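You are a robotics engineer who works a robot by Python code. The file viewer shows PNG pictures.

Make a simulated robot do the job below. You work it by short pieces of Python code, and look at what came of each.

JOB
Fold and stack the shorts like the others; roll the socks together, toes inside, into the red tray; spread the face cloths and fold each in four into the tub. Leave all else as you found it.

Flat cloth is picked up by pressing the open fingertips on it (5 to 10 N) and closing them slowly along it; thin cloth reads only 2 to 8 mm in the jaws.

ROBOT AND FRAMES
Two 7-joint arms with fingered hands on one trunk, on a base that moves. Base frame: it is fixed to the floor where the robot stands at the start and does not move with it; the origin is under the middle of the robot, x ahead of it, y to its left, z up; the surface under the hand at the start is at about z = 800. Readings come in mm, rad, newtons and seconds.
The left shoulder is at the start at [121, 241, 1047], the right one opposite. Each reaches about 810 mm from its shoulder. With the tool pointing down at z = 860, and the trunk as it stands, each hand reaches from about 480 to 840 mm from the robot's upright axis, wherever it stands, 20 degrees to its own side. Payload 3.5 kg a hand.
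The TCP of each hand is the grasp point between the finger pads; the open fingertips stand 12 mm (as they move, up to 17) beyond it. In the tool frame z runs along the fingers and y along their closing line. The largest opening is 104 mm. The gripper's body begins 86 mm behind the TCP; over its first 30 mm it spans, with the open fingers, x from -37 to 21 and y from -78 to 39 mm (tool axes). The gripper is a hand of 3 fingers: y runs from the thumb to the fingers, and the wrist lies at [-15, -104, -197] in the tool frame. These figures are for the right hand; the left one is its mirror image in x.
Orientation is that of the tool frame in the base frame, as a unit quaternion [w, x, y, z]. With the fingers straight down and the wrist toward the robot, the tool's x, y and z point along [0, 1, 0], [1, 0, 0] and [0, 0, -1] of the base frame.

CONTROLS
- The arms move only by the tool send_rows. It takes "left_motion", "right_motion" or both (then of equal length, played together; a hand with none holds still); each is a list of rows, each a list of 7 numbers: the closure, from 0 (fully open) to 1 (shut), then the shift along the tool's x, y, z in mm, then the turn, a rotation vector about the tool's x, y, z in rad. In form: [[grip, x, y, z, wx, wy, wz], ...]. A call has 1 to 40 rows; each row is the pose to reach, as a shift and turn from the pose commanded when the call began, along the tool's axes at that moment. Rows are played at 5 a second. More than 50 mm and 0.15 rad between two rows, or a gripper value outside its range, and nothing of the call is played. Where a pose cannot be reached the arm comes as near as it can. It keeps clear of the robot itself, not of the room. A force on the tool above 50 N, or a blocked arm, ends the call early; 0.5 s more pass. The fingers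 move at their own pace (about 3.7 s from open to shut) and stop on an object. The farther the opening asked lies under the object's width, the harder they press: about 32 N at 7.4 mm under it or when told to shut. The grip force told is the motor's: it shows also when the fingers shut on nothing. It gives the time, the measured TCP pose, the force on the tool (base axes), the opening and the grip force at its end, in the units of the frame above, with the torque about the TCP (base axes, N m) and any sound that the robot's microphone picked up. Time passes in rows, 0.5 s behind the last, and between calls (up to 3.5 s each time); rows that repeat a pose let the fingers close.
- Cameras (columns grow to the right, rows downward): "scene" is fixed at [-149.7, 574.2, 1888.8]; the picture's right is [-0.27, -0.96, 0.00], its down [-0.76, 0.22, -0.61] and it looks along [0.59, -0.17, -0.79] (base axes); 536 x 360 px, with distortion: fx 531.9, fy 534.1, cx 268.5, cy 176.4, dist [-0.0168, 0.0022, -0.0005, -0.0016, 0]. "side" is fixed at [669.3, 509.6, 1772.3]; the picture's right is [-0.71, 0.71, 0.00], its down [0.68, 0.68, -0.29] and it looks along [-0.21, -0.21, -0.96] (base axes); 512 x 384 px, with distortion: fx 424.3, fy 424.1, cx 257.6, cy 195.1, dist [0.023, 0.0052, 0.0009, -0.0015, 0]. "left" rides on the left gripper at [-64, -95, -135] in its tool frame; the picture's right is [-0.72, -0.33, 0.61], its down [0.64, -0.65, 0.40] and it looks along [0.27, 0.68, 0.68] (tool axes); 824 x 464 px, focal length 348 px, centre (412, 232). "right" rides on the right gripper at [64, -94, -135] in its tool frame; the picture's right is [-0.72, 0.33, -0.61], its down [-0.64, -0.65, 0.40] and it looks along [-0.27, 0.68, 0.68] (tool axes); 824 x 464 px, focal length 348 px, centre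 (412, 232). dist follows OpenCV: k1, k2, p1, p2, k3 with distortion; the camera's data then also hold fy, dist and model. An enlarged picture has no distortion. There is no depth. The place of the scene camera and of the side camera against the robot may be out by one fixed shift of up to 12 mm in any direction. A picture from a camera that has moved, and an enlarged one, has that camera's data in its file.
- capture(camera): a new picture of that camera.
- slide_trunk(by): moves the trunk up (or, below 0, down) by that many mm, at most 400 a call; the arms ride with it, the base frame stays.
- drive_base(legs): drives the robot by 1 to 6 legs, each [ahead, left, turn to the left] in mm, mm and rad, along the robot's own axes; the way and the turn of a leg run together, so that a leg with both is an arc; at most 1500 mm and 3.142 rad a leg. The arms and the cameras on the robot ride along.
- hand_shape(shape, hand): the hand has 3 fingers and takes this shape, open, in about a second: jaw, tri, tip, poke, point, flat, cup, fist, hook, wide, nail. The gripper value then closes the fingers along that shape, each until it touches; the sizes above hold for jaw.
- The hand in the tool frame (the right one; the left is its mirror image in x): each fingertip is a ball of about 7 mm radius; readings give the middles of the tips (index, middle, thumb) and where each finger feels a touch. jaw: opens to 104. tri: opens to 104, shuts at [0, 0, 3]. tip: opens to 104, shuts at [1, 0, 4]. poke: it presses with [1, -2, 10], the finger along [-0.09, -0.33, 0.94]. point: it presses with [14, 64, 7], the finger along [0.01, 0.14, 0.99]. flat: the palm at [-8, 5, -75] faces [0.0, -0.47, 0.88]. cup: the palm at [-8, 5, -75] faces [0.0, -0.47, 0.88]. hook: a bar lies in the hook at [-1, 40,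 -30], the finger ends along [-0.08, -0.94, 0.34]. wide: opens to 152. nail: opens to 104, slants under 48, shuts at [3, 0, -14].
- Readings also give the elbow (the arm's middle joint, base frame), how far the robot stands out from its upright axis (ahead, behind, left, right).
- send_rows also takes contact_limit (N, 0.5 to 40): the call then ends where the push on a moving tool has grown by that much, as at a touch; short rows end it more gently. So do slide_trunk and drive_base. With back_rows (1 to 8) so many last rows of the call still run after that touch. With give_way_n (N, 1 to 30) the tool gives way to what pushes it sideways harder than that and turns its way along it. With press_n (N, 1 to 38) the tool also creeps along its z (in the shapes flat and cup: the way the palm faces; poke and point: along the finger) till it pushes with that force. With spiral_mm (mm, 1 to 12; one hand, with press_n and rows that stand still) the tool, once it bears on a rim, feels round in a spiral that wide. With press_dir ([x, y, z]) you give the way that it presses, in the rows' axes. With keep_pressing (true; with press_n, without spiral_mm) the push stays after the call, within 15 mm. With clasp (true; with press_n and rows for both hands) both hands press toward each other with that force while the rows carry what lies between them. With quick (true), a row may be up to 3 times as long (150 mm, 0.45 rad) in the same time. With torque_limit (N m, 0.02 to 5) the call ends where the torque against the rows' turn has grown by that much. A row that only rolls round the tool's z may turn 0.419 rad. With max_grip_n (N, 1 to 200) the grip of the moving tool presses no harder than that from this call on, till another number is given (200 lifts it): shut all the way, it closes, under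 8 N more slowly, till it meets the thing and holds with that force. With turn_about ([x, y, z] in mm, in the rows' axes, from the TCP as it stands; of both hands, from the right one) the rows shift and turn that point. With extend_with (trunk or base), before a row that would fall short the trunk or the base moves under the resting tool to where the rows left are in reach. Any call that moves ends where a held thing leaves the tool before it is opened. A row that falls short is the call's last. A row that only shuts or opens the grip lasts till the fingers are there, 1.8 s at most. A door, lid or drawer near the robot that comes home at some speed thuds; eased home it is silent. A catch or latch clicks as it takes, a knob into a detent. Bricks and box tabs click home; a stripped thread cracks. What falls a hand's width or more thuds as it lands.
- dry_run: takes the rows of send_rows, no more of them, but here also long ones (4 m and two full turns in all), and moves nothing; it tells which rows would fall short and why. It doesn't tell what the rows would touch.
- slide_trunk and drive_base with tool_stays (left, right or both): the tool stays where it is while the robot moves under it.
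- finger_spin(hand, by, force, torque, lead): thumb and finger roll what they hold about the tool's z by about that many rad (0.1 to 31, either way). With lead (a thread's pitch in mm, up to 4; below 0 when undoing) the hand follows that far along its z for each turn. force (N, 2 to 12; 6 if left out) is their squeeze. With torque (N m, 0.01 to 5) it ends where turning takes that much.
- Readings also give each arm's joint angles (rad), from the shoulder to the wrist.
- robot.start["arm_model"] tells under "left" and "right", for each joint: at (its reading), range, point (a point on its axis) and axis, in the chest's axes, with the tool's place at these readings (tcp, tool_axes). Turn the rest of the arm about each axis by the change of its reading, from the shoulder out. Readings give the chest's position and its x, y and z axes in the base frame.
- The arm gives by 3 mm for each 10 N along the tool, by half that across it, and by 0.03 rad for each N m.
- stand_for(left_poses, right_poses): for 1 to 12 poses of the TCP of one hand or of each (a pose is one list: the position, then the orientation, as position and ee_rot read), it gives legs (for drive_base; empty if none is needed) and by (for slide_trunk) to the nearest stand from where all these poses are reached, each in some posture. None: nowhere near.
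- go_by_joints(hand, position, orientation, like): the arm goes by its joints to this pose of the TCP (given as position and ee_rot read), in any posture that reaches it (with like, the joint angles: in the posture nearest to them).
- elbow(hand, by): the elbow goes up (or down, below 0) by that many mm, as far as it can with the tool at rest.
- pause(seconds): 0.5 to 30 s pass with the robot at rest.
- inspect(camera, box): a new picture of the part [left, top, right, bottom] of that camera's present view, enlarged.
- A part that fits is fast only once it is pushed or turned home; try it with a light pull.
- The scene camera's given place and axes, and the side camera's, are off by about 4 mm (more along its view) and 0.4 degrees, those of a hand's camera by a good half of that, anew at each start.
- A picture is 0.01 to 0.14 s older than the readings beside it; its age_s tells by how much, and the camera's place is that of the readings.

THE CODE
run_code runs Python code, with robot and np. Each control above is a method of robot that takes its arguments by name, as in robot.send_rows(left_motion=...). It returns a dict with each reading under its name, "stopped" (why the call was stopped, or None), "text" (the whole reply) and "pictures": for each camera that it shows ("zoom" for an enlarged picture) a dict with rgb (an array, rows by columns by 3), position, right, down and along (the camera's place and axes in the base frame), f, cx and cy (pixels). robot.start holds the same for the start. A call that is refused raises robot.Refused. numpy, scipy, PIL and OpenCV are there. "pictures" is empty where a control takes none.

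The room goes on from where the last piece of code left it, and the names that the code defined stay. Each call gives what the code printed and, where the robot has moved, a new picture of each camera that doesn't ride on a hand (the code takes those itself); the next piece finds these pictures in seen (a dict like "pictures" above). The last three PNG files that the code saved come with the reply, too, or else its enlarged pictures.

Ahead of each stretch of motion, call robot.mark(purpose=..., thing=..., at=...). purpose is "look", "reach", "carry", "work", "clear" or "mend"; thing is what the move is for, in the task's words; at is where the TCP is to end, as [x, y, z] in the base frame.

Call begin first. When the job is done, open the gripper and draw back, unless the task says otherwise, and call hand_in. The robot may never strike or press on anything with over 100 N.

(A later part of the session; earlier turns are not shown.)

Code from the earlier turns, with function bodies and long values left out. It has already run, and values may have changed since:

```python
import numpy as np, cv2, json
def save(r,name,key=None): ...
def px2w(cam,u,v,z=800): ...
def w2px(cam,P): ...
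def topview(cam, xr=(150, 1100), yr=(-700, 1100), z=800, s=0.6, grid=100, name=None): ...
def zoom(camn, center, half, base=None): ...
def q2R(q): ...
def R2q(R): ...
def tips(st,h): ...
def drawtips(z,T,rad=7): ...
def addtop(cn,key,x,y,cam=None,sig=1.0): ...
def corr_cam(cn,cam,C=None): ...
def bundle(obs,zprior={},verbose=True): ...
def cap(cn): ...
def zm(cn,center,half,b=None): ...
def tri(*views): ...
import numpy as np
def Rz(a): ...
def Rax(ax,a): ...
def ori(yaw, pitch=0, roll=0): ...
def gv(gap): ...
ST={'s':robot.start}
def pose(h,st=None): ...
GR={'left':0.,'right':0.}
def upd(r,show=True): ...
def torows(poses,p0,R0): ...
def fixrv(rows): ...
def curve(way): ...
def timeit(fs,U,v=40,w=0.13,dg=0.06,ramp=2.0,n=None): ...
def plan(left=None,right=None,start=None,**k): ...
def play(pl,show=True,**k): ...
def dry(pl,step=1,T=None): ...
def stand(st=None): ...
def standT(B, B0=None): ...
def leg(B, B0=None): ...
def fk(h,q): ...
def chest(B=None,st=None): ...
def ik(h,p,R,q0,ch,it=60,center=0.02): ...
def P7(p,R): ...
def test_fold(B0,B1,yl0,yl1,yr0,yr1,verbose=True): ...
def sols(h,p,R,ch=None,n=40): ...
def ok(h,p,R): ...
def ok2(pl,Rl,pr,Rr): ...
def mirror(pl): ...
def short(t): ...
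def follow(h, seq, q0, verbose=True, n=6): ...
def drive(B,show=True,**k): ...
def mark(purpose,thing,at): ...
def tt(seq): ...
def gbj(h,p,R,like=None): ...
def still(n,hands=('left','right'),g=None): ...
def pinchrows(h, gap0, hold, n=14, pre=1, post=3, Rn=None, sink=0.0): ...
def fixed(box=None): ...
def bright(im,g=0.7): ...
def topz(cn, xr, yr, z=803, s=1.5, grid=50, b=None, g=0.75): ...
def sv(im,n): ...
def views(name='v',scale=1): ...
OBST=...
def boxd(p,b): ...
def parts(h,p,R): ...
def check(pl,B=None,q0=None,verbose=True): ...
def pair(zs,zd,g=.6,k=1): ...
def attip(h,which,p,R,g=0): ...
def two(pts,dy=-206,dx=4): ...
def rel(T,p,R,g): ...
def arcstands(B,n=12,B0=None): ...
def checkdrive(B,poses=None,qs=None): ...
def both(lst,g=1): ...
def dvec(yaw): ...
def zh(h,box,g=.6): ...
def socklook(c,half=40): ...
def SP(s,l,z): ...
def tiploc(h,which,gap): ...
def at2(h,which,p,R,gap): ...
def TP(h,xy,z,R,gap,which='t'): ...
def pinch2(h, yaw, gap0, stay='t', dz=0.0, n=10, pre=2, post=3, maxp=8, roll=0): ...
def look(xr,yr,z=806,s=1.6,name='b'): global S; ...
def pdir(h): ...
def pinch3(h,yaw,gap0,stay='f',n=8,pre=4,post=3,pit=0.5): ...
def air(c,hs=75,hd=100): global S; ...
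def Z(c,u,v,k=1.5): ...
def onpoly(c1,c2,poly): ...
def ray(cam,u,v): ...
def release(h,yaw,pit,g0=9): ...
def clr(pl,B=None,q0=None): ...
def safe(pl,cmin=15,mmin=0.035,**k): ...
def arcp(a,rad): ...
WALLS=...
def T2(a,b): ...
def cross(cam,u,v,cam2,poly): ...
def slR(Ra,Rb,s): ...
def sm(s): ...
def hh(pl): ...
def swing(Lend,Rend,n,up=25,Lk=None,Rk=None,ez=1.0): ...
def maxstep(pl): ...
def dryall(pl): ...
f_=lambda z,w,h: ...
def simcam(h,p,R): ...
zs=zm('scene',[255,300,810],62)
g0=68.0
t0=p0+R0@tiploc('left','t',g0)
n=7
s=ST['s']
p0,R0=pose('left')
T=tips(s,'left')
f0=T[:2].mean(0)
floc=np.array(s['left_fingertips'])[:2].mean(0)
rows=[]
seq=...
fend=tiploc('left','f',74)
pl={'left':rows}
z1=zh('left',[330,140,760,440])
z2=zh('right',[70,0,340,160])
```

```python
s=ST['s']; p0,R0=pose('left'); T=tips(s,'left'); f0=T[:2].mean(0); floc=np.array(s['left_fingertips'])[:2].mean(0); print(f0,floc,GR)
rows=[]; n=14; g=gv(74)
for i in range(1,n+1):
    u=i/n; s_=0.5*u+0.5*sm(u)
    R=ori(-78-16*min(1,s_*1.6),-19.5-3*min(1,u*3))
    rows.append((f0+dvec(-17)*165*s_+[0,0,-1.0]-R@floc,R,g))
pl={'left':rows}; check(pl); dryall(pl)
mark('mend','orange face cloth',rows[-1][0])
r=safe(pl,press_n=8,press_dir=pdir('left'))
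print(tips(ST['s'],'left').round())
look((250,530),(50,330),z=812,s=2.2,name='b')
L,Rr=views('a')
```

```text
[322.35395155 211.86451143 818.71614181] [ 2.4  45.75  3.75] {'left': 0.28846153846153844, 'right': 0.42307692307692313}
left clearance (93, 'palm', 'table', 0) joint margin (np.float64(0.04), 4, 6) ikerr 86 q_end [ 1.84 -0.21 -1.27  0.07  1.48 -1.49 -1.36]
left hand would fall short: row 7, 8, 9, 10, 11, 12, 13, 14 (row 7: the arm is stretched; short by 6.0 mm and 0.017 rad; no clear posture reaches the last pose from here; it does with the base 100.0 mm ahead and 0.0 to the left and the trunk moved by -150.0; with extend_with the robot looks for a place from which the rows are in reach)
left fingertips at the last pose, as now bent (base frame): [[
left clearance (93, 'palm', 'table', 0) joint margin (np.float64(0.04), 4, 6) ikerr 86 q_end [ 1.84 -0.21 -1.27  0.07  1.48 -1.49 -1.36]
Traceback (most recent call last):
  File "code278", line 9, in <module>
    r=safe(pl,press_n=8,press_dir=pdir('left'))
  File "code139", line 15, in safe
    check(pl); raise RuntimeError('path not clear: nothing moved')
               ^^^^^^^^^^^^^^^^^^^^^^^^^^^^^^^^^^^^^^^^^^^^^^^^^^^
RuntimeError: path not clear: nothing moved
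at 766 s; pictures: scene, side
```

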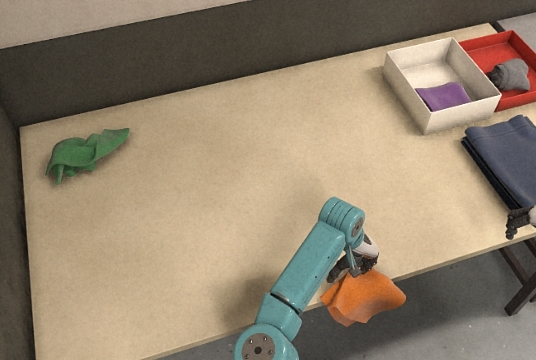

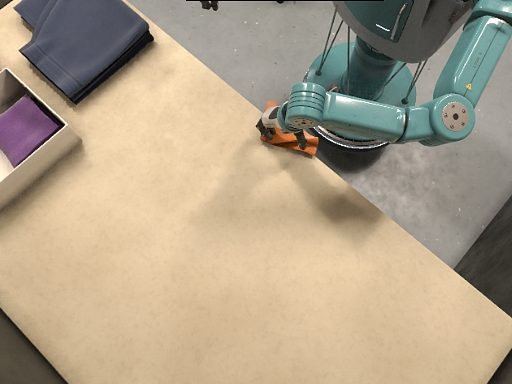

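```python
s=ST['s']; p0,R0=pose('left'); T=tips(s,'left'); FL=np.array(s['left_fingertips'])
print(ori(-80,0,15)[:,2])
def dragpl(dirn,dist,yaw1,pit1,roll1,n=14):
    rows=[]
    for i in range(1,n+1):
        u=i/n; s_=0.5*u+0.5*sm(u); k=sm(min(1,max(0,(s_-0.1)/0.9)))
        R=ori(-78+(yaw1+78)*s_,-19.5+(pit1+19.5)*s_,roll1*k)
        rows.append((T[0]+dvec(dirn)*dist*s_+[0,0,-1.0]-R@FL[0],R,gv(74)))
    return {'left':rows}
for a in [(-5,155,-80,-18,18),(-5,155,-80,-18,-18),(0,150,-80,-18,20),(0,150,-80,-18,-20)]:
    pl=dragpl(*a); print(a); check(pl); p,R,g=pl['left'][-1]; print((p+FL@R.T).round())
```

```text
[ 0.254887    0.04494346 -0.96592583]
(-5, 155, -80, -18, 18)
left clearance (92, 'palm', 'table', 11) joint margin (np.float64(0.24), 4, 13) ikerr 0 q_end [ 1.8  -0.08 -1.21  0.28  1.39 -1.23 -1.23]
[[468. 197. 817.]
 [485. 198. 823.]
 [458. 281. 847.]]
(-5, 155, -80, -18, -18)
left clearance (84, 'palm', 'table', 11) joint margin (np.float64(0.06), 4, 6) ikerr 103 q_end [ 1.82 -0.09 -1.2   0.09  1.56 -1.63 -1.05]
[[468. 197. 817.]
 [485. 201. 813.]
 [459. 282. 844.]]
(0, 150, -80, -18, 20)
left clearance (91, 'palm', 'table', 12) joint margin (np.float64(0.5), 2, 13) ikerr 0 q_end [ 1.75  0.1  -1.24  0.64  1.35 -1.24 -1.07]
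[[464. 210. 817.]
 [480. 211. 824.]
 [454. 294. 847.]]
(0, 150, -80, -18, -20)
left clearance (82, 'palm', 'table', 12) joint margin (np.float64(0.07), 4, 6) ikerr 102 q_end [ 1.82 -0.06 -1.19  0.11  1.58 -1.66 -1.04]
[[464. 210. 817.]
 [480. 215. 812.]
 [454. 295. 844.]]
at 766 s; pictures: none, as the robot has not moved
```

```python
pl=dragpl(0,155,-81,-18,20); check(pl); ok=dryall(pl)
mark('mend','orange face cloth',pl['left'][-1][0])
if ok:
    r=safe(pl,press_n=8,press_dir=pdir('left'))
    print(tips(ST['s'],'left').round())
    look((250,530),(80,360),z=812,s=2.2,name='b')
    L,Rr=views('a')
```

```text
left clearance (91, 'palm', 'table', 12) joint margin (np.float64(0.46), 2, 13) ikerr 0 q_end [ 1.76  0.06 -1.23  0.53  1.37 -1.23 -1.15]
every row is in reach
left fingertips at the last pose, as now bent (base frame): [[469.0, 212.0, 814.0], [485.0, 214.0, 819.0], [461.0, 296.0, 844.0]]
t 769.0 stopped: None base [-276.6, 147.6, -0.003]
  left [465.1, 251.7, 840.5] F [-2.3, 0.7, 1.7] gap 75.9 gf 0.0 q [1.76, 0.06, -1.2, 0.56, 1.34, -1.25, -1.14]
  right [212.0, -81.5, 968.1] F [-0.4, -0.4, 0.1] gap 60.5 gf 0.0 q [2.54, 1.22, -1.94, 2.21, 1.64, -1.04, 0.45]
   > left joints allow a turn about the tool's z of: [0.0, -2.443]
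[[468. 212. 820.]
 [483. 212. 826.]
 [459. 294. 852.]]
at 769 s; pictures: scene, side, b.png, a.png
```

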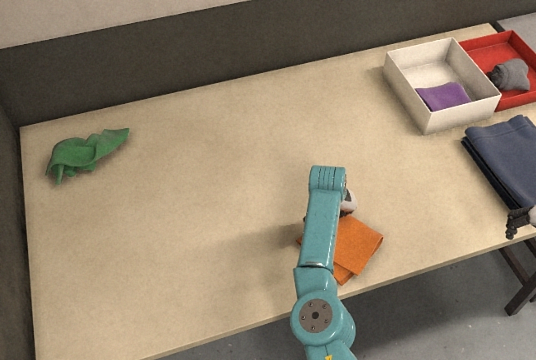

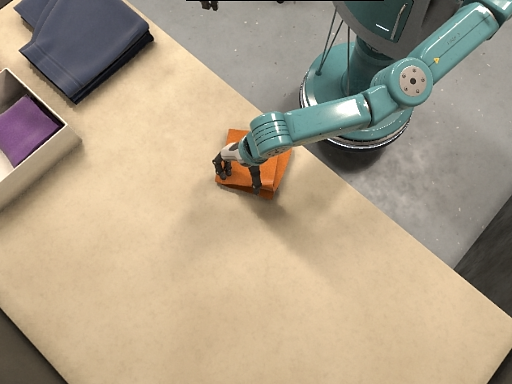

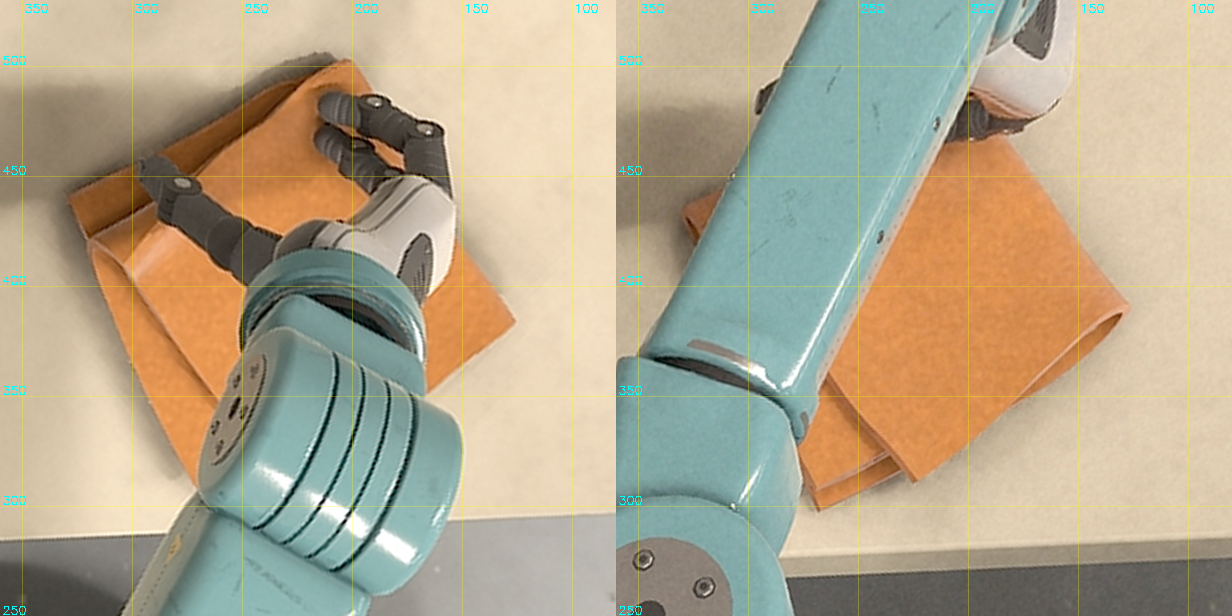

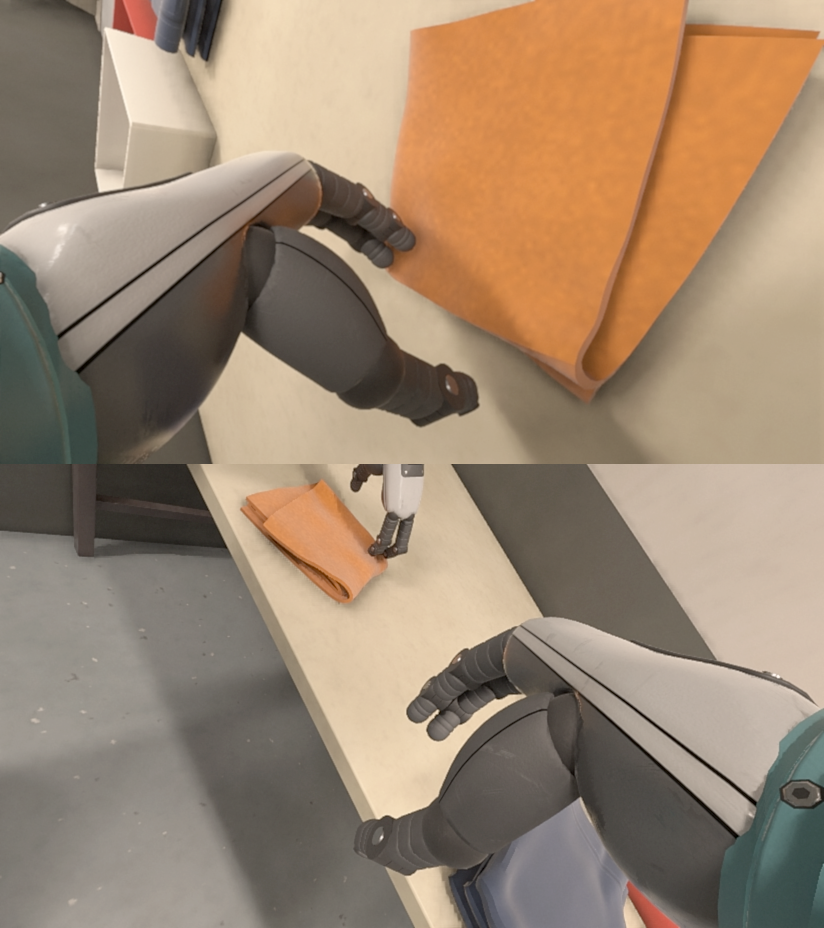

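```python
for yy in (170,120,70):
  for yw,pt in [(2.5,45),(2.5,55),(2.5,38)]:
    R=ori(yw,pt); g=gv(62)
    pl=plan(right=[((200,yy-30,880),ori(yw+8,pt*0.6),g),((205,yy,810),R,g),((268,yy,800),R,g)])
    print(yy,yw,pt,len(pl['right']),end=' '); check(pl)
OB0=dict(OBST); OBST.pop('tub'); OBST.update(WALLS)
for B in [(47,20,0),(48,0,10),(50,-50,10),(50,-50,20)]:
    seq=[((830,-211,1030),ori(2.8,40)),((840,-211,930),ori(2.8,35)),((800,-211,870),ori(2.8,27)),((775,-211,840),ori(2.8,20)),((745,-211,845),ori(2.8,5))]
    ps=[(np.array(p,float),R,1.0) for p,R in seq]
    pl={'right':[ps[0]]*3+sum([[a]*2 for a in ps[1:]],[])}
    print(B,end=' '); check(pl,B=B)
OBST.clear(); OBST.update(OB0)
```

```text
170 2.5 45 13 right clearance (72, 'palm', 'table', 12) joint margin (np.float64(0.04), 4, 4) ikerr 0 q_end [ 2.08 -0.27 -2.46  1.97  0.4  -1.78  2.64]
170 2.5 55 14 right clearance (73, 'palm', 'table', 13) joint margin (np.float64(0.03), 2, 9) ikerr 17 q_end [ 1.97 -0.31 -2.54  1.9   0.29 -1.96  2.65]
170 2.5 38 13 right clearance (71, 'palm', 'table', 12) joint margin (np.float64(0.06), 6, 9) ikerr 0 q_end [ 1.96 -0.04 -2.25  2.    0.29 -1.74  2.34]
120 2.5 45 12 right clearance (72, 'palm', 'table', 11) joint margin (np.float64(0.03), 3, 9) ikerr 14 q_end [ 2.1  -0.15 -2.54  2.1   0.3  -1.81  2.68]
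120 2.5 55 13 right clearance (73, 'palm', 'table', 12) joint margin (np.float64(0.03), 4, 3) ikerr 23 q_end [ 1.36  0.35 -1.92  2.02 -0.65 -1.79  1.79]
120 2.5 38 12 right clearance (71, 'palm', 'table', 11) joint margin (np.float64(0.03), 4, 4) ikerr 7 q_end [ 1.93  0.15 -2.26  2.13  0.14 -1.76  2.28]
70 2.5 45 11 right clearance (72, 'palm', 'table', 10) joint margin (np.float64(0.03), 4, 2) ikerr 33 q_end [ 1.62  0.47 -2.09  2.2  -0.33 -1.77  1.96]
70 2.5 55 12 right clearance (73, 'palm', 'table', 11) joint margin (np.float64(0.03), 4, 2) ikerr 43 q_end [ 1.43  0.5  -2.02  2.12 -0.66 -1.77  1.87]
70 2.5 38 11 right clearance (71, 'palm', 'table', 10) joint margin (np.float64(0.03), 4, 3) ikerr 26 q_end [ 1.86  0.38 -2.23  2.23 -0.04 -1.73  2.16]
(47, 20, 0) right clearance (18, 'cam', 'tubN', 7) joint margin (np.float64(0.49), 3, 9) ikerr 0 q_end [ 2.13  0.69 -2.07  1.52  1.16 -0.78  1.05]
(48, 0, 10) right clearance (18, 'cam', 'tubN', 7) joint margin (np.float64(0.44), 3, 9) ikerr 0 q_end [ 2.21  0.98 -2.13  1.74  1.04 -0.86  1.15]
(50, -50, 10) right clearance (18, 'cam', 'tubN', 7) joint margin (np.float64(0.49), 3, 9) ikerr 0 q_end [ 2.17  0.86 -2.08  1.74  1.01 -0.93  1.27]
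(50, -50, 20) right clearance (18, 'cam', 'tubN', 7) joint margin (np.float64(0.4), 3, 9) ikerr 0 q_end [ 2.28  1.2  -2.17  1.91  0.95 -1.    1.25]
at 769 s; pictures: none, as the robot has not moved
```

```python
for bx in (-330,-355,-380):
  for yy in (150,190,230):
    yw,pt=2.5,45
    R=ori(yw,pt); g=gv(62); B=(bx,147.6,0)
    p0,R0=pose('right'); p0=p0+[bx+276.6,0,0]
    pl=plan(right=[((185,yy-60,900),ori(yw+12,pt*0.5),g),((205,yy,815),R,g),((268,yy,800),R,g)],start={'right':(p0,R0,g)})
    print(bx,yy,len(pl['right']),end=' '); check(pl,B=B)
g=gv(61)
for e in [(428,236,-58),(400,225,-75),(385,200,-87.5),(400,220,-87.5),(375,180,-87.5)]:
    pl=plan(left=[((428,236,835),ori(-58,0.5),g),((e[0],e[1],824),ori(e[2],0.5),g)]); print(e,end=' '); check(pl)
```

```text
-330 150 12 right clearance (72, 'palm', 'table', 11) joint margin (np.float64(0.1), 4, 4) ikerr 0 q_end [ 1.84  0.1  -2.22  1.87  0.01 -1.68  2.21]
-330 190 13 right clearance (72, 'palm', 'table', 12) joint margin (np.float64(0.14), 4, 4) ikerr 0 q_end [ 1.87 -0.06 -2.24  1.76  0.13 -1.67  2.26]
-330 230 14 right clearance (72, 'palm', 'table', 13) joint margin (np.float64(0.17), 4, 3) ikerr 0 q_end [ 1.88 -0.2  -2.26  1.63  0.23 -1.64  2.29]
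-355 150 12 right clearance (72, 'palm', 'table', 11) joint margin (np.float64(0.18), 4, 3) ikerr 0 q_end [ 1.81  0.12 -2.18  1.79 -0.01 -1.59  2.17]
-355 190 13 right clearance (72, 'palm', 'table', 12) joint margin (np.float64(0.2), 4, 3) ikerr 0 q_end [ 1.84 -0.03 -2.21  1.68  0.09 -1.59  2.21]
-355 230 14 right clearance (72, 'palm', 'table', 13) joint margin (np.float64(0.22), 2, 11) ikerr 0 q_end [ 1.85 -0.17 -2.23  1.55  0.19 -1.56  2.23]
-380 150 13 right clearance (72, 'palm', 'table', 12) joint margin (np.float64(0.25), 4, 2) ikerr 0 q_end [ 1.79  0.14 -2.14  1.7  -0.03 -1.5   2.13]
-380 190 13 right clearance (72, 'palm', 'table', 12) joint margin (np.float64(0.26), 4, 2) ikerr 0 q_end [ 1.81 -0.01 -2.17  1.59  0.06 -1.5   2.17]
-380 230 14 right clearance (72, 'palm', 'table', 13) joint margin (np.float64(0.25), 2, 11) ikerr 0 q_end [ 1.82 -0.15 -2.2   1.45  0.16 -1.48  2.19]
(428, 236, -58) left clearance (81, 'palm', 'table', 7) joint margin (np.float64(0.48), 2, 0) ikerr 0 q_end [ 1.58  0.29 -1.06  0.92  1.42 -1.16 -0.52]
(400, 225, -75) left clearance (81, 'palm', 'table', 9) joint margin (np.float64(0.48), 2, 0) ikerr 0 q_end [ 1.58  0.27 -1.04  0.9   1.54 -1.28 -0.82]
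(385, 200, -87.5) left clearance (81, 'palm', 'table', 10) joint margin (np.float64(0.48), 2, 0) ikerr 0 q_end [ 1.6   0.17 -1.03  0.77  1.6  -1.38 -1.04]
(400, 220, -87.5) left clearance (81, 'palm', 'table', 10) joint margin (np.float64(0.48), 2, 0) ikerr 0 q_end [ 1.64  0.14 -1.02  0.59  1.62 -1.41 -1.17]
(375, 180, -87.5) left clearance (81, 'palm', 'table', 10) joint margin (np.float64(0.48), 2, 0) ikerr 0 q_end [ 1.59  0.17 -1.05  0.84  1.59 -1.36 -0.97]
at 769 s; pictures: none, as the robot has not moved
```

```python
p0,R0=pose('left'); g=gv(61)
pl=plan(left=[(p0+[-6,-2,20],ori(-76,-13,15),gv(70)),((430,237,850),ori(-60,0,1),g),((428,236,826),ori(-58,0.5),g)],v=22)
print(len(pl['left'])); check(pl)
mark('reach','orange face cloth',(428,236,826))
r=safe(pl,show=False)
p0,R0=pose('left'); rows=[(p0+[0,0,-1.5],R0,g),(p0+[0,0,-2.5],R0,g),(p0+[0,0,-3],R0,g)]
n=8; pe=np.array([393,207,p0[2]-3])
for i in range(1,n+1):
    u=i/n; s_=0.5*u+0.5*sm(u)
    rows.append((rows[2][0]+(pe-rows[2][0])*s_,ori(-58-29.5*s_,0.5),g))
pl={'left':rows}
mark('work','orange face cloth',pe)
r=safe(pl,press_n=7,press_dir=pdir('left'))
print(tips(ST['s'],'left').round())
look((230,510),(60,340),z=815,s=2.2,name='b')
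L,Rr=views('a')
```

```text
8
left clearance (83, 'palm', 'table', 7) joint margin (np.float64(0.46), 2, 0) ikerr 0 q_end [ 1.58  0.29 -1.07  0.93  1.42 -1.16 -0.52]
t 773.7 stopped: None base [-276.6, 147.6, -0.003]
  left [393.4, 206.3, 824.4] F [1.2, 1.5, 6.9] gap 59.6 gf 7.6 q [1.61, 0.14, -0.98, 0.68, 1.56, -1.41, -1.1]
  right [211.9, -81.5, 968.0] F [0.0, -0.1, -0.2] gap 60.5 gf 0.0 q [2.54, 1.22, -1.94, 2.21, 1.64, -1.04, 0.45]
   > left joints allow a turn about the tool's z of: [0.0, -2.793]
[[389. 171. 820.]
 [407. 171. 821.]
 [392. 243. 821.]]
at 774 s; pictures: scene, side, b.png, a.png
```

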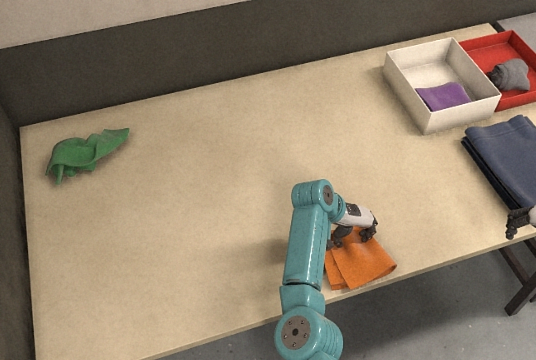

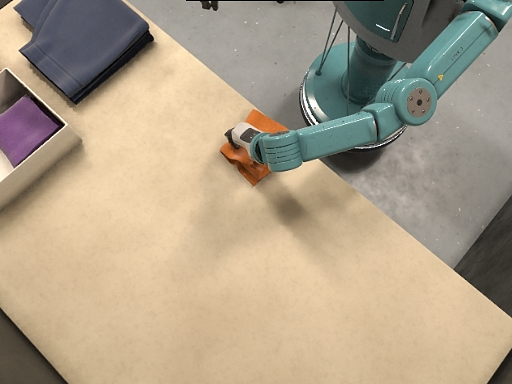

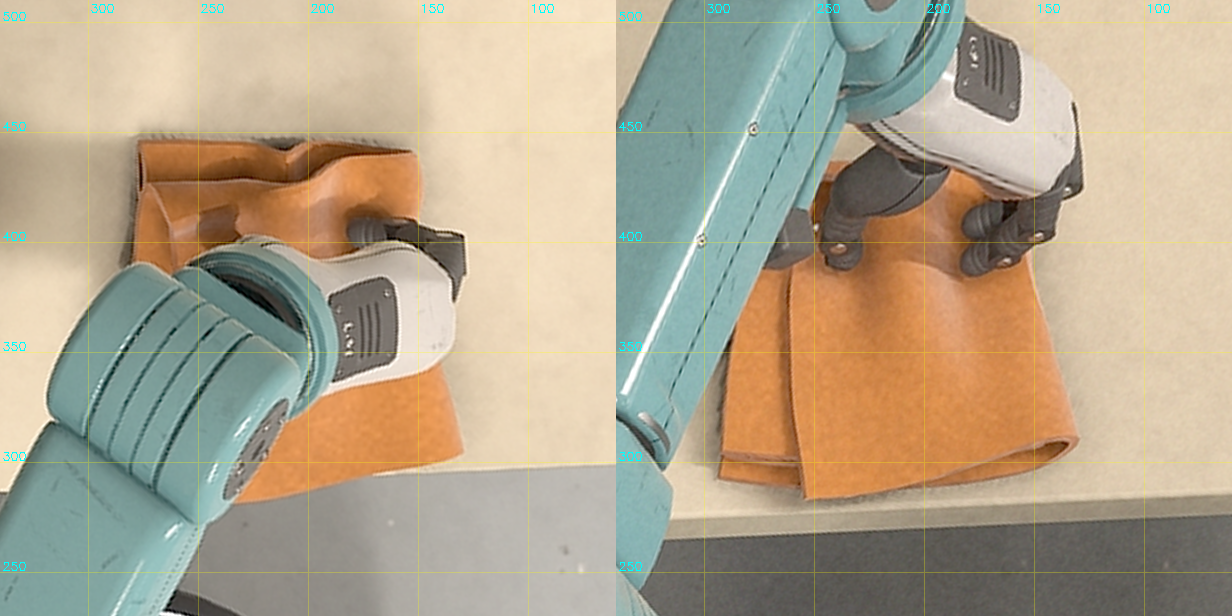

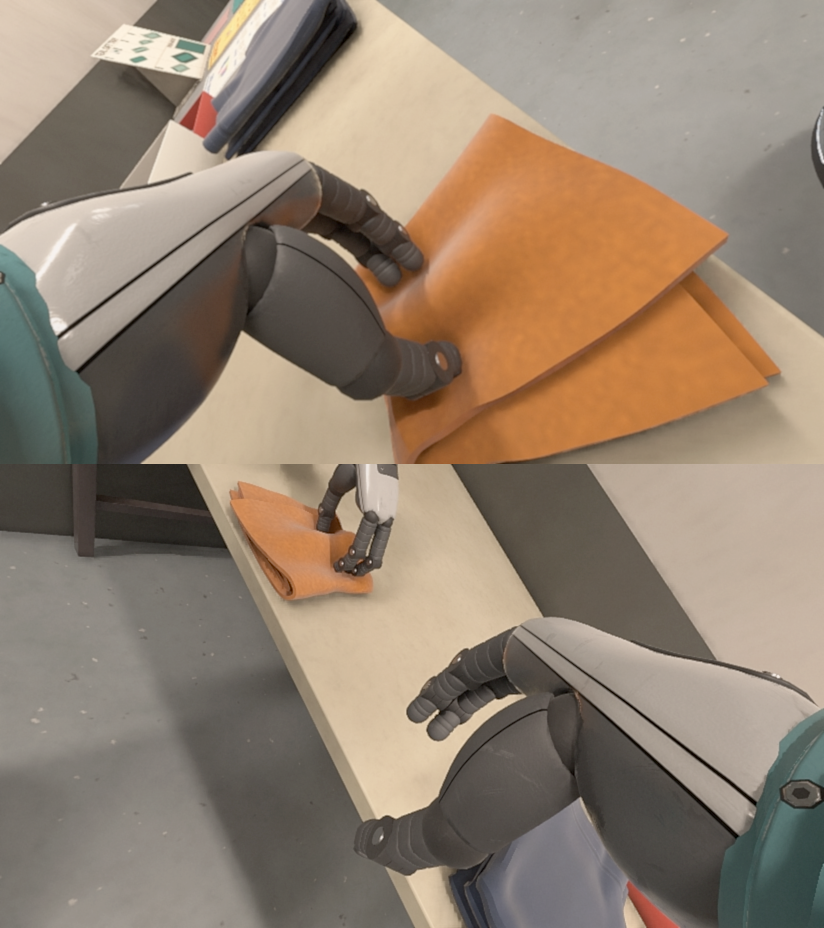

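```python
B=(stand()[0]-55,stand()[1],stand()[2]); print(stand(),B); checkdrive(B)
mark('work','orange face cloth',(338,207,824))
r=drive(B)
print(tips(ST['s'],'left').round())
look((180,460),(60,340),z=812,s=2.2,name='b')
L,Rr=views('a')
```

```text
[-2.76600000e+02  1.47600000e+02 -1.71887339e-01] (np.float64(-331.6), np.float64(147.6), np.float64(-0.17188733853924698))
drive clearance (4, 'left', 'tcp', 'table') base x max (edge-corrected) -275
t 775.5 stopped: None base [-331.2, 150.6, -0.007]
  left [337.0, 205.7, 824.5] F [-2.3, 0.9, 7.3] gap 42.1 gf 0.5 q [1.61, 0.14, -0.98, 0.68, 1.57, -1.41, -1.1]
  right [156.6, -81.3, 968.1] F [0.4, 0.1, -0.1] gap 60.5 gf 0.1 q [2.54, 1.22, -1.94, 2.21, 1.64, -1.04, 0.45]
[[332. 178. 820.]
 [348. 179. 821.]
 [335. 236. 821.]]
at 776 s; pictures: scene, side, b.png, a.png
```

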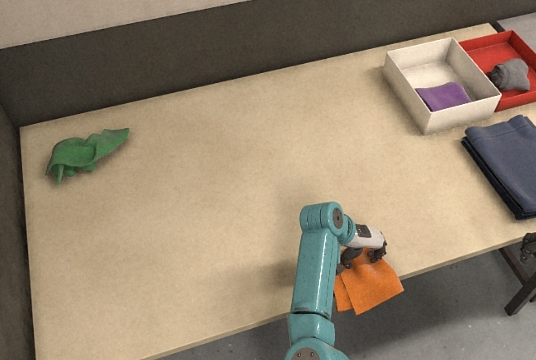

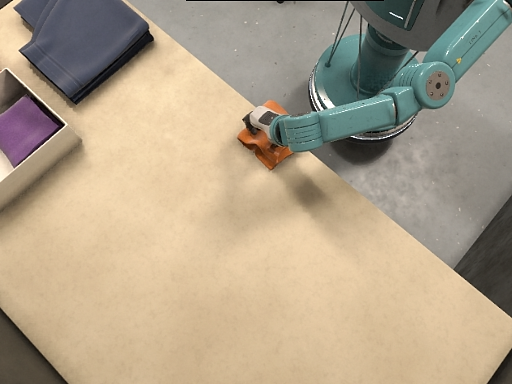

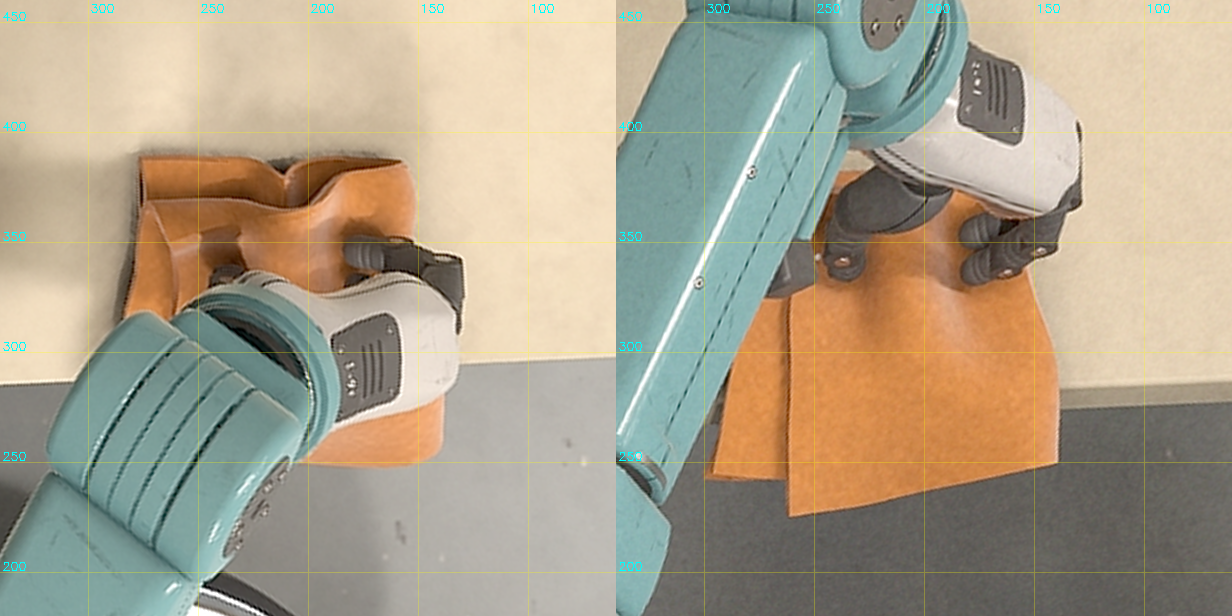

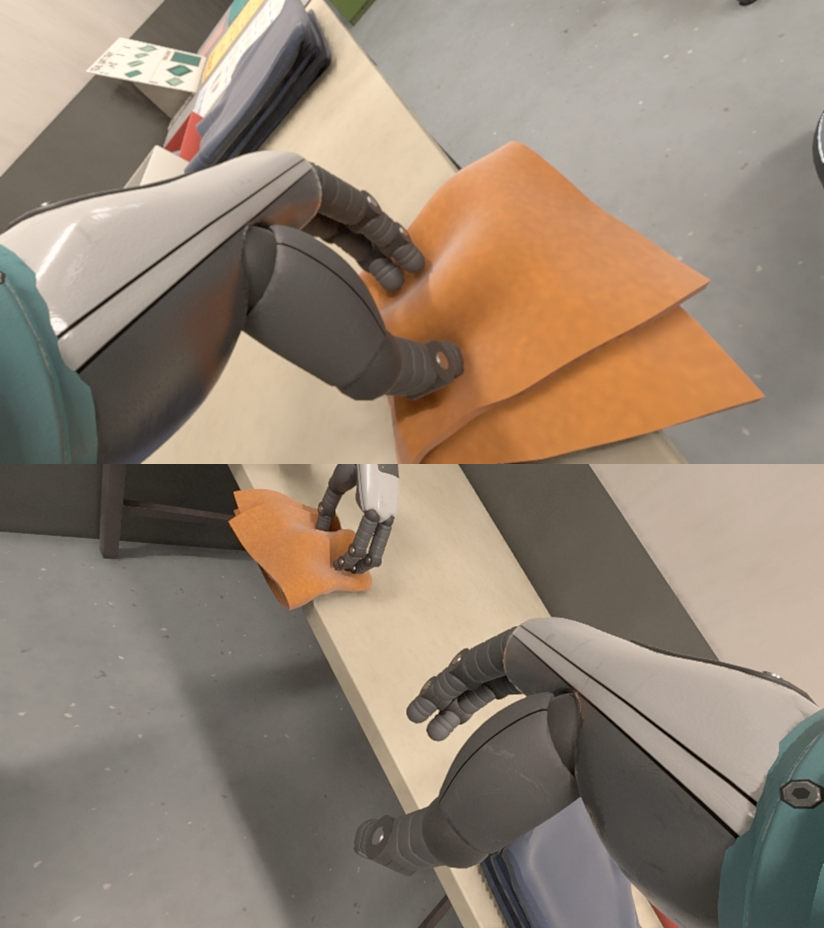

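```python
pL,RL=pose('left'); R=ori(2.5,45); g=gv(64)
plR=plan(right=[((178,130,895),ori(15,22),g),((205,207,808),R,g)])['right']
n=len(plR)
plL=[(pL+[0,0,-0.6*min(1,(i+1)/5)],RL,gv(min(70,47+5*i))) for i in range(n)]
pl={'left':plL,'right':plR}; check(pl); print(n,hh(pl)); ok=dryall(pl)
mark('reach','orange face cloth',(205,207,808))
if ok:
    r=safe(pl,cmin=10)
    print(tips(ST['s'],'left').round(),tips(ST['s'],'right').round())
    look((180,460),(60,340),z=812,s=2.2,name='b')
    L,Rr=views('a')
```

```text
left clearance (81, 'palm', 'table', 0) joint margin (np.float64(0.54), 2, 0) ikerr 0 q_end [ 1.61  0.14 -0.98  0.68  1.57 -1.41 -1.1 ]
right clearance (132, 'palm', 'table', 11) joint margin (np.float64(0.13), 4, 4) ikerr 0 q_end [ 1.85 -0.14 -2.2   1.89  0.17 -1.88  2.26]
12 (126, 'cam', 'palm', 9)
every row is in reach
left fingertips at the last pose, as now bent (base frame): [[332.0, 179.0, 820.0], [349.0, 179.0, 820.0], [336.0, 237.0, 820.0]]
right fingertips at the last pose, as now bent (base frame): [[234.0, 214.0, 831.0], [235.0, 197.0, 831.0], [180.0, 206.0, 779.0]]
t 779.5 stopped: None base [-331.5, 150.6, -0.007]
  left [337.1, 204.4, 825.6] F [0.2, 0.1, 3.7] gap 42.8 gf 0.5 q [1.61, 0.14, -0.98, 0.69, 1.56, -1.41, -1.09]
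  right [205.4, 206.8, 807.2] F [0.7, 1.2, -2.5] gap 63.5 gf 0.0 q [1.77, -0.08, -2.13, 1.89, 0.07, -1.88, 2.15]
   > left joints allow a turn about the tool's z of: [0.0, -2.793]
   > right joints allow a turn about the tool's z of: [0.698, -6.283]
[[333. 176. 822.]
 [349. 175. 822.]
 [336. 233. 823.]] [[235. 214. 831.]
 [236. 197. 831.]
 [180. 206. 778.]]
at 780 s; pictures: scene, side, b.png, a.png
```

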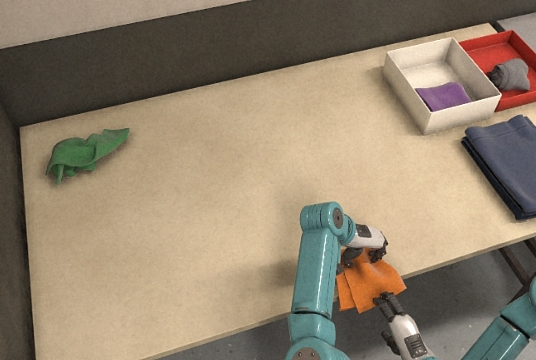

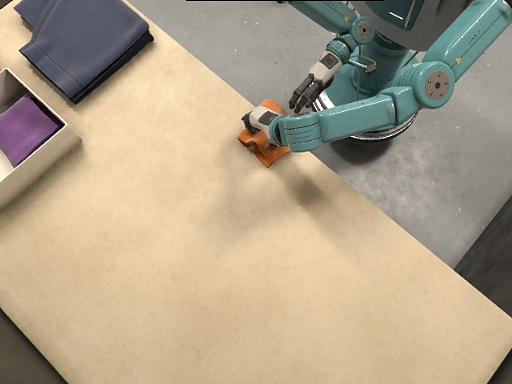

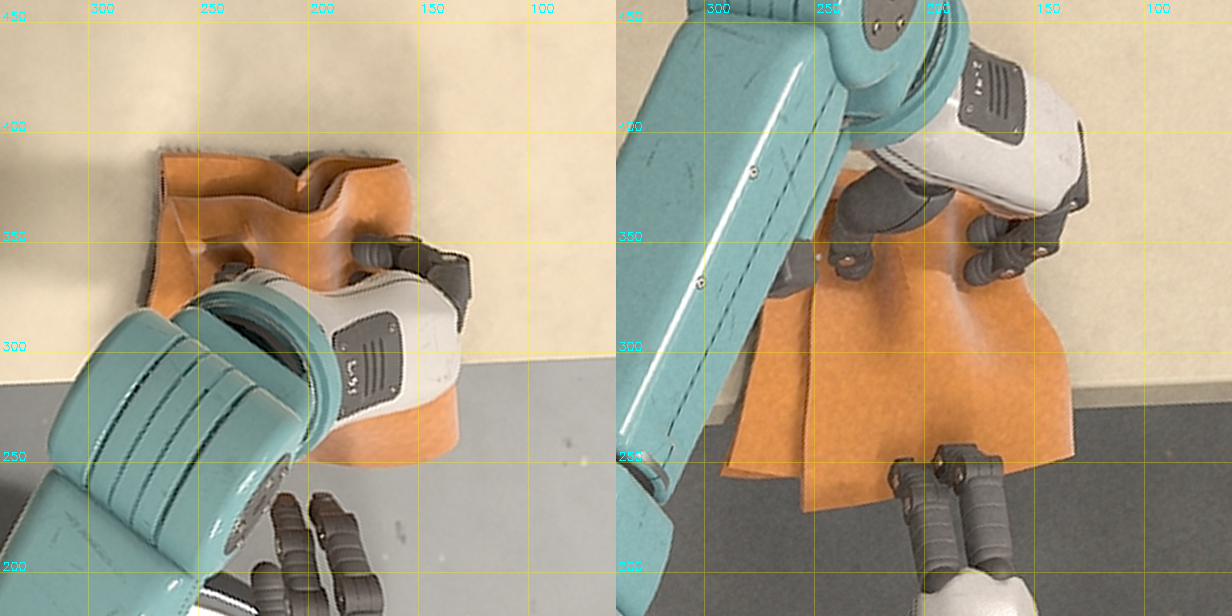

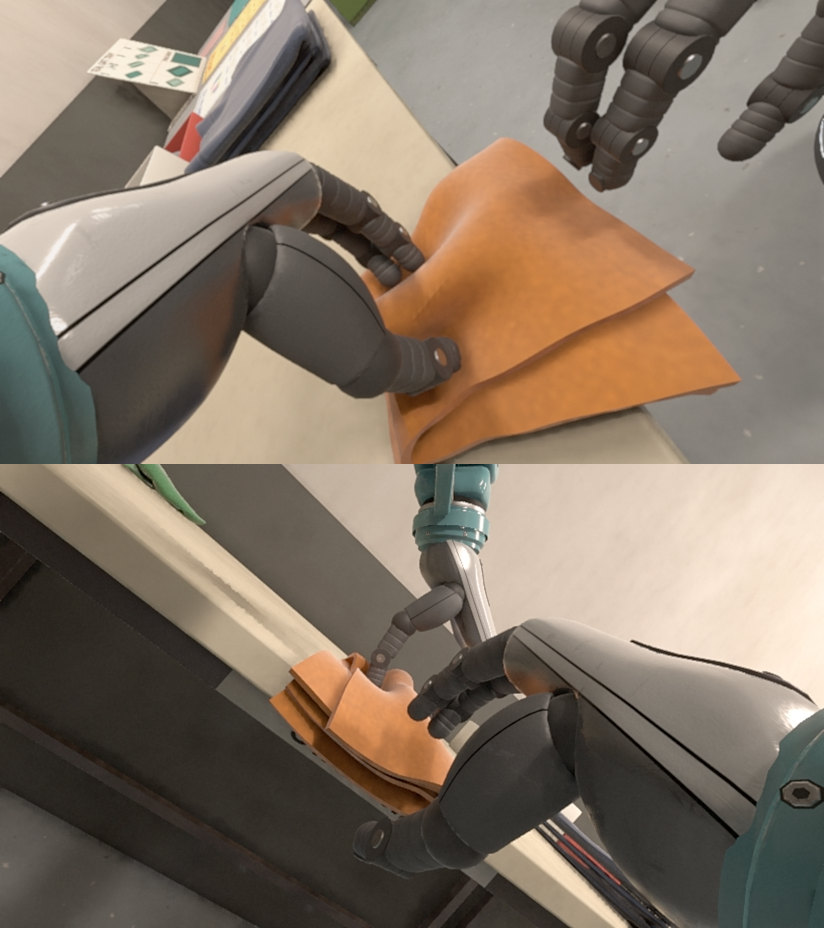

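```python
z2=zh('right',[240,170,520,400]); z1=zh('left',[480,110,790,430]); zs=zm('scene',[265,210,805],50)
sv(bright(z2['rgb'],.6),'a.png'); sv(bright(z1['rgb'],.6),'b.png'); sv(cv2.resize(bright(zs['rgb'],.6),None,fx=1.5,fy=1.5,interpolation=cv2.INTER_CUBIC),'c.png')
print(ST['s']['text'][:1500])
```

```text
time: 779.5
left_position: [337.1, 204.4, 825.6]
left_ee_rot: [0.006, 1.0, 0.023, 0.0]
left_ft_force: [0.2, 0.1, 3.7]
left_moment: [-0.16, 0.06, 0.02]
left_finger_gap: 42.8
left_grip_force: 0.5
left_shape: jaw
left_fingertips: [[-5.9, 28.6, 4.4], [10.7, 29.9, 4.1], [-0.1, -28.4, 2.3]]
left_joint angles: [1.611, 0.14, -0.976, 0.689, 1.564, -1.407, -1.094]
left_elbow: [86.0, 408.0, 996.0]
right_position: [205.4, 206.8, 807.2]
right_ee_rot: [0.263, 0.64, 0.667, 0.277]
right_ft_force: [0.7, 1.2, -2.5]
right_moment: [-0.01, -0.35, -0.24]
right_finger_gap: 63.5
right_grip_force: 0.0
right_shape: jaw
right_fingertips: [[5.8, 38.4, 4.2], [-11.2, 38.4, 4.6], [-0.2, -38.7, 2.6]]
right_joint angles: [1.768, -0.079, -2.133, 1.894, 0.068, -1.885, 2.155]
right_elbow: [83.0, -44.0, 1012.0]
left joints allow a turn about the tool's z of: [0.0, -2.793]
right joints allow a turn about the tool's z of: [0.698, -6.283]
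trunk travel left (down, up): [-152.0, 602.0]
robot x, y, heading: [-331.5, 150.6, -0.007]
stands out: [730.0, 240.0, 340.0, 300.0]
chest position: [-231.9, 149.9, 1057.4]
chest axes: [[0.9612, -0.004, -0.2759], [0.0042, 1.0, 0.0001], [0.2759, -0.0012, 0.9612]]
at 780 s; pictures: a.png, b.png, c.png
```

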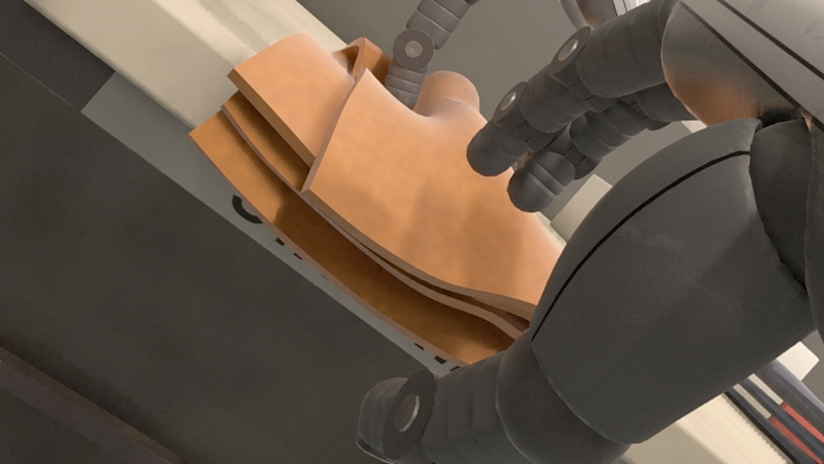

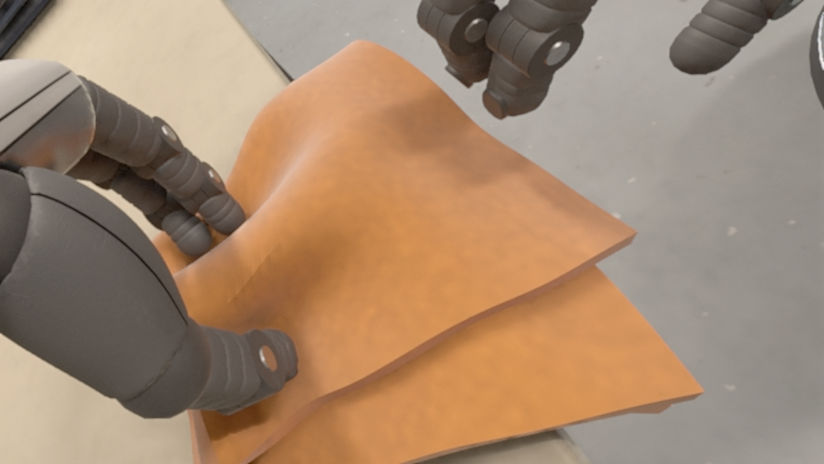

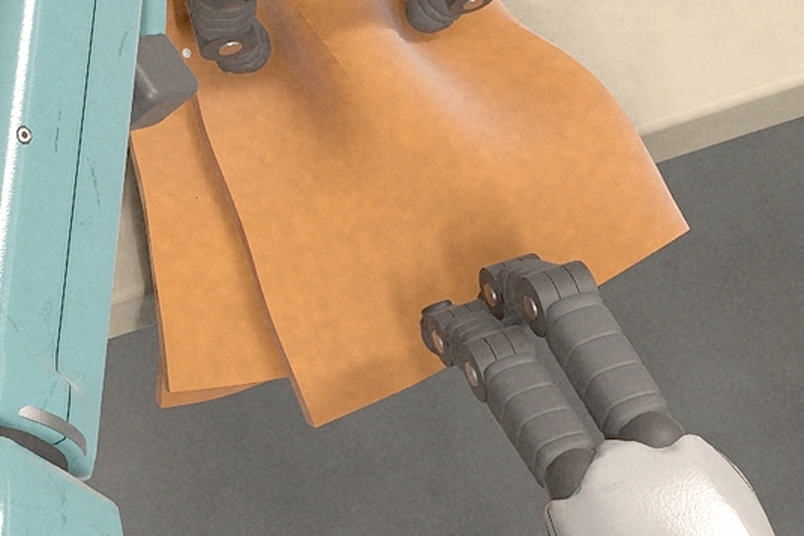

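```python
k=1.5
print('L4 corner',tri((zs,318/k,427/k),(z1,636,233),(z2,309,188)))
print('L3 corner(top pair bottom?)',tri((zs,168/k,390/k),(z1,703,393),(z2,231,70)))
print('L1 corner',tri((zs,160/k,407/k),(z2,190,134)))
def onplane(cam,u,v,ax,val):
    d=ray(cam,u,v)[0]; t=(val-cam['position'][ax])/d[ax]; return (cam['position']+t*d).round(1)
for nm,pts_ in {'L4':[(390,255),(440,283),(500,300)],'L3':[(400,275),(450,300),(500,325)],'L1':[(330,278),(400,327),(450,357)]}.items():
    for x in (240,250,260):
        print(nm,x,[onplane(z2,u,v,0,x).tolist() for u,v in pts_])
print(px2w(zs,450/k,365/k,795),px2w(zs,689/k,230/k,795))
```

```text
L4 corner (array([234.9, 246.2, 792.1]), [1.9, 1.2, 2.2])
L3 corner(top pair bottom?) (array([252.5, 284.4, 801.3]), [1.9, 0.6, 2.2])
L1 corner (array([256.9, 281.6, 778. ]), [2.4, 2.4])
L4 240 [[240.0, 212.6, 791.6], [240.0, 195.1, 794.4], [240.0, 176.9, 801.8]]
L4 250 [[250.0, 210.0, 789.3], [250.0, 191.7, 792.2], [250.0, 172.5, 800.1]]
L4 260 [[260.0, 207.4, 787.0], [260.0, 188.2, 790.1], [260.0, 168.1, 798.3]]
L3 240 [[240.0, 206.2, 788.7], [240.0, 189.1, 792.2], [240.0, 171.4, 795.8]]
L3 250 [[250.0, 203.3, 786.3], [250.0, 185.3, 790.0], [250.0, 166.7, 793.8]]
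L3 260 [[260.0, 200.4, 783.9], [260.0, 181.6, 787.7], [260.0, 162.1, 791.7]]
L1 240 [[240.0, 221.7, 775.3], [240.0, 195.4, 776.4], [240.0, 176.8, 778.5]]
L1 250 [[250.0, 219.5, 772.2], [250.0, 191.9, 773.4], [250.0, 172.4, 775.5]]
L1 260 [[260.0, 217.3, 769.1], [260.0, 188.5, 770.3], [260.0, 168.0, 772.6]]
[239.4431791  206.44585179 795.        ] [258.65533114 125.04190794 795.        ]
at 780 s; pictures: none, as the robot has not moved
```

```python
y=206; R=ori(2.5,58)
seq=[((192,772),46,68),((208,763),49,73),((226,758),52,76),((246,756),55,76),((262,758),58,76),((269,768),58,74),((272,780),58,69),((273,790),58,64),((273,796),58,58),((272,799),58,52)]
seq+=[((272,800),58,g_) for g_ in (46,40,34,28,22,16,10,5,0,0,0,0)]
rows=[]
for i,((x,z),pt,g_) in enumerate(seq):
    Ri=ori(2.5,pt); ge=max(g_+(3 if i>=5 else 0),11)
    rows.append((np.array([x,y,z])-Ri@tiploc('right','t',ge),Ri,gv(g_)))
pl={'right':rows}; check(pl); ok=dryall(pl); print([r_[0].round().tolist() for r_ in rows[::3]])
mark('reach','orange face cloth',rows[-1][0])
if ok:
    r=safe(pl,cmin=10,mmin=0.03,max_grip_n=18)
    print(tips(ST['s'],'left').round(),tips(ST['s'],'right').round())
    z2=zh('right',[220,150,560,400]); z1=zh('left',[400,80,790,430]); zs=zm('scene',[285,210,810],55)
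    sv(np.vstack([bright(z2['rgb'],.6),bright(z1['rgb'],.6)]),'a.png'); sv(cv2.resize(bright(zs['rgb'],.6),None,fx=1.5,fy=1.5,interpolation=cv2.INTER_CUBIC),'c.png')
```

```text
right clearance (56, 'palm', 'table', 5) joint margin (np.float64(0.16), 6, 0) ikerr 0 q_end [ 1.75 -0.11 -2.26  1.61 -0.11 -1.78  2.23]
every row is in reach
right fingertips at the last pose, as now bent (base frame): [[300.0, 214.0, 843.0], [301.0, 197.0, 843.0], [258.0, 206.0, 777.0]]
[[219.0, 207.0, 803.0], [270.0, 207.0, 794.0], [293.0, 207.0, 818.0], [288.0, 207.0, 830.0], [283.0, 206.0, 823.0], [279.0, 206.0, 815.0], [276.0, 206.0, 812.0], [276.0, 206.0, 812.0]]
t 784.5 stopped: None base [-331.5, 150.6, -0.007]
  left [336.9, 204.6, 825.6] F [-0.3, 0.6, 3.7] gap 41.2 gf 0.2 q [1.61, 0.14, -0.98, 0.69, 1.56, -1.41, -1.09]
  right [276.7, 206.4, 812.4] F [2.7, 1.9, -1.4] gap 18.4 gf 18.2 q [1.5, 0.04, -1.96, 1.61, -0.44, -1.7, 1.92]
   > right joints allow a turn about the tool's z of: [1.745, -2.094]
[[333. 177. 822.]
 [349. 177. 822.]
 [335. 232. 823.]] [[289. 212. 825.]
 [289. 196. 825.]
 [272. 207. 803.]]
at 785 s; pictures: scene, side, a.png, c.png
```

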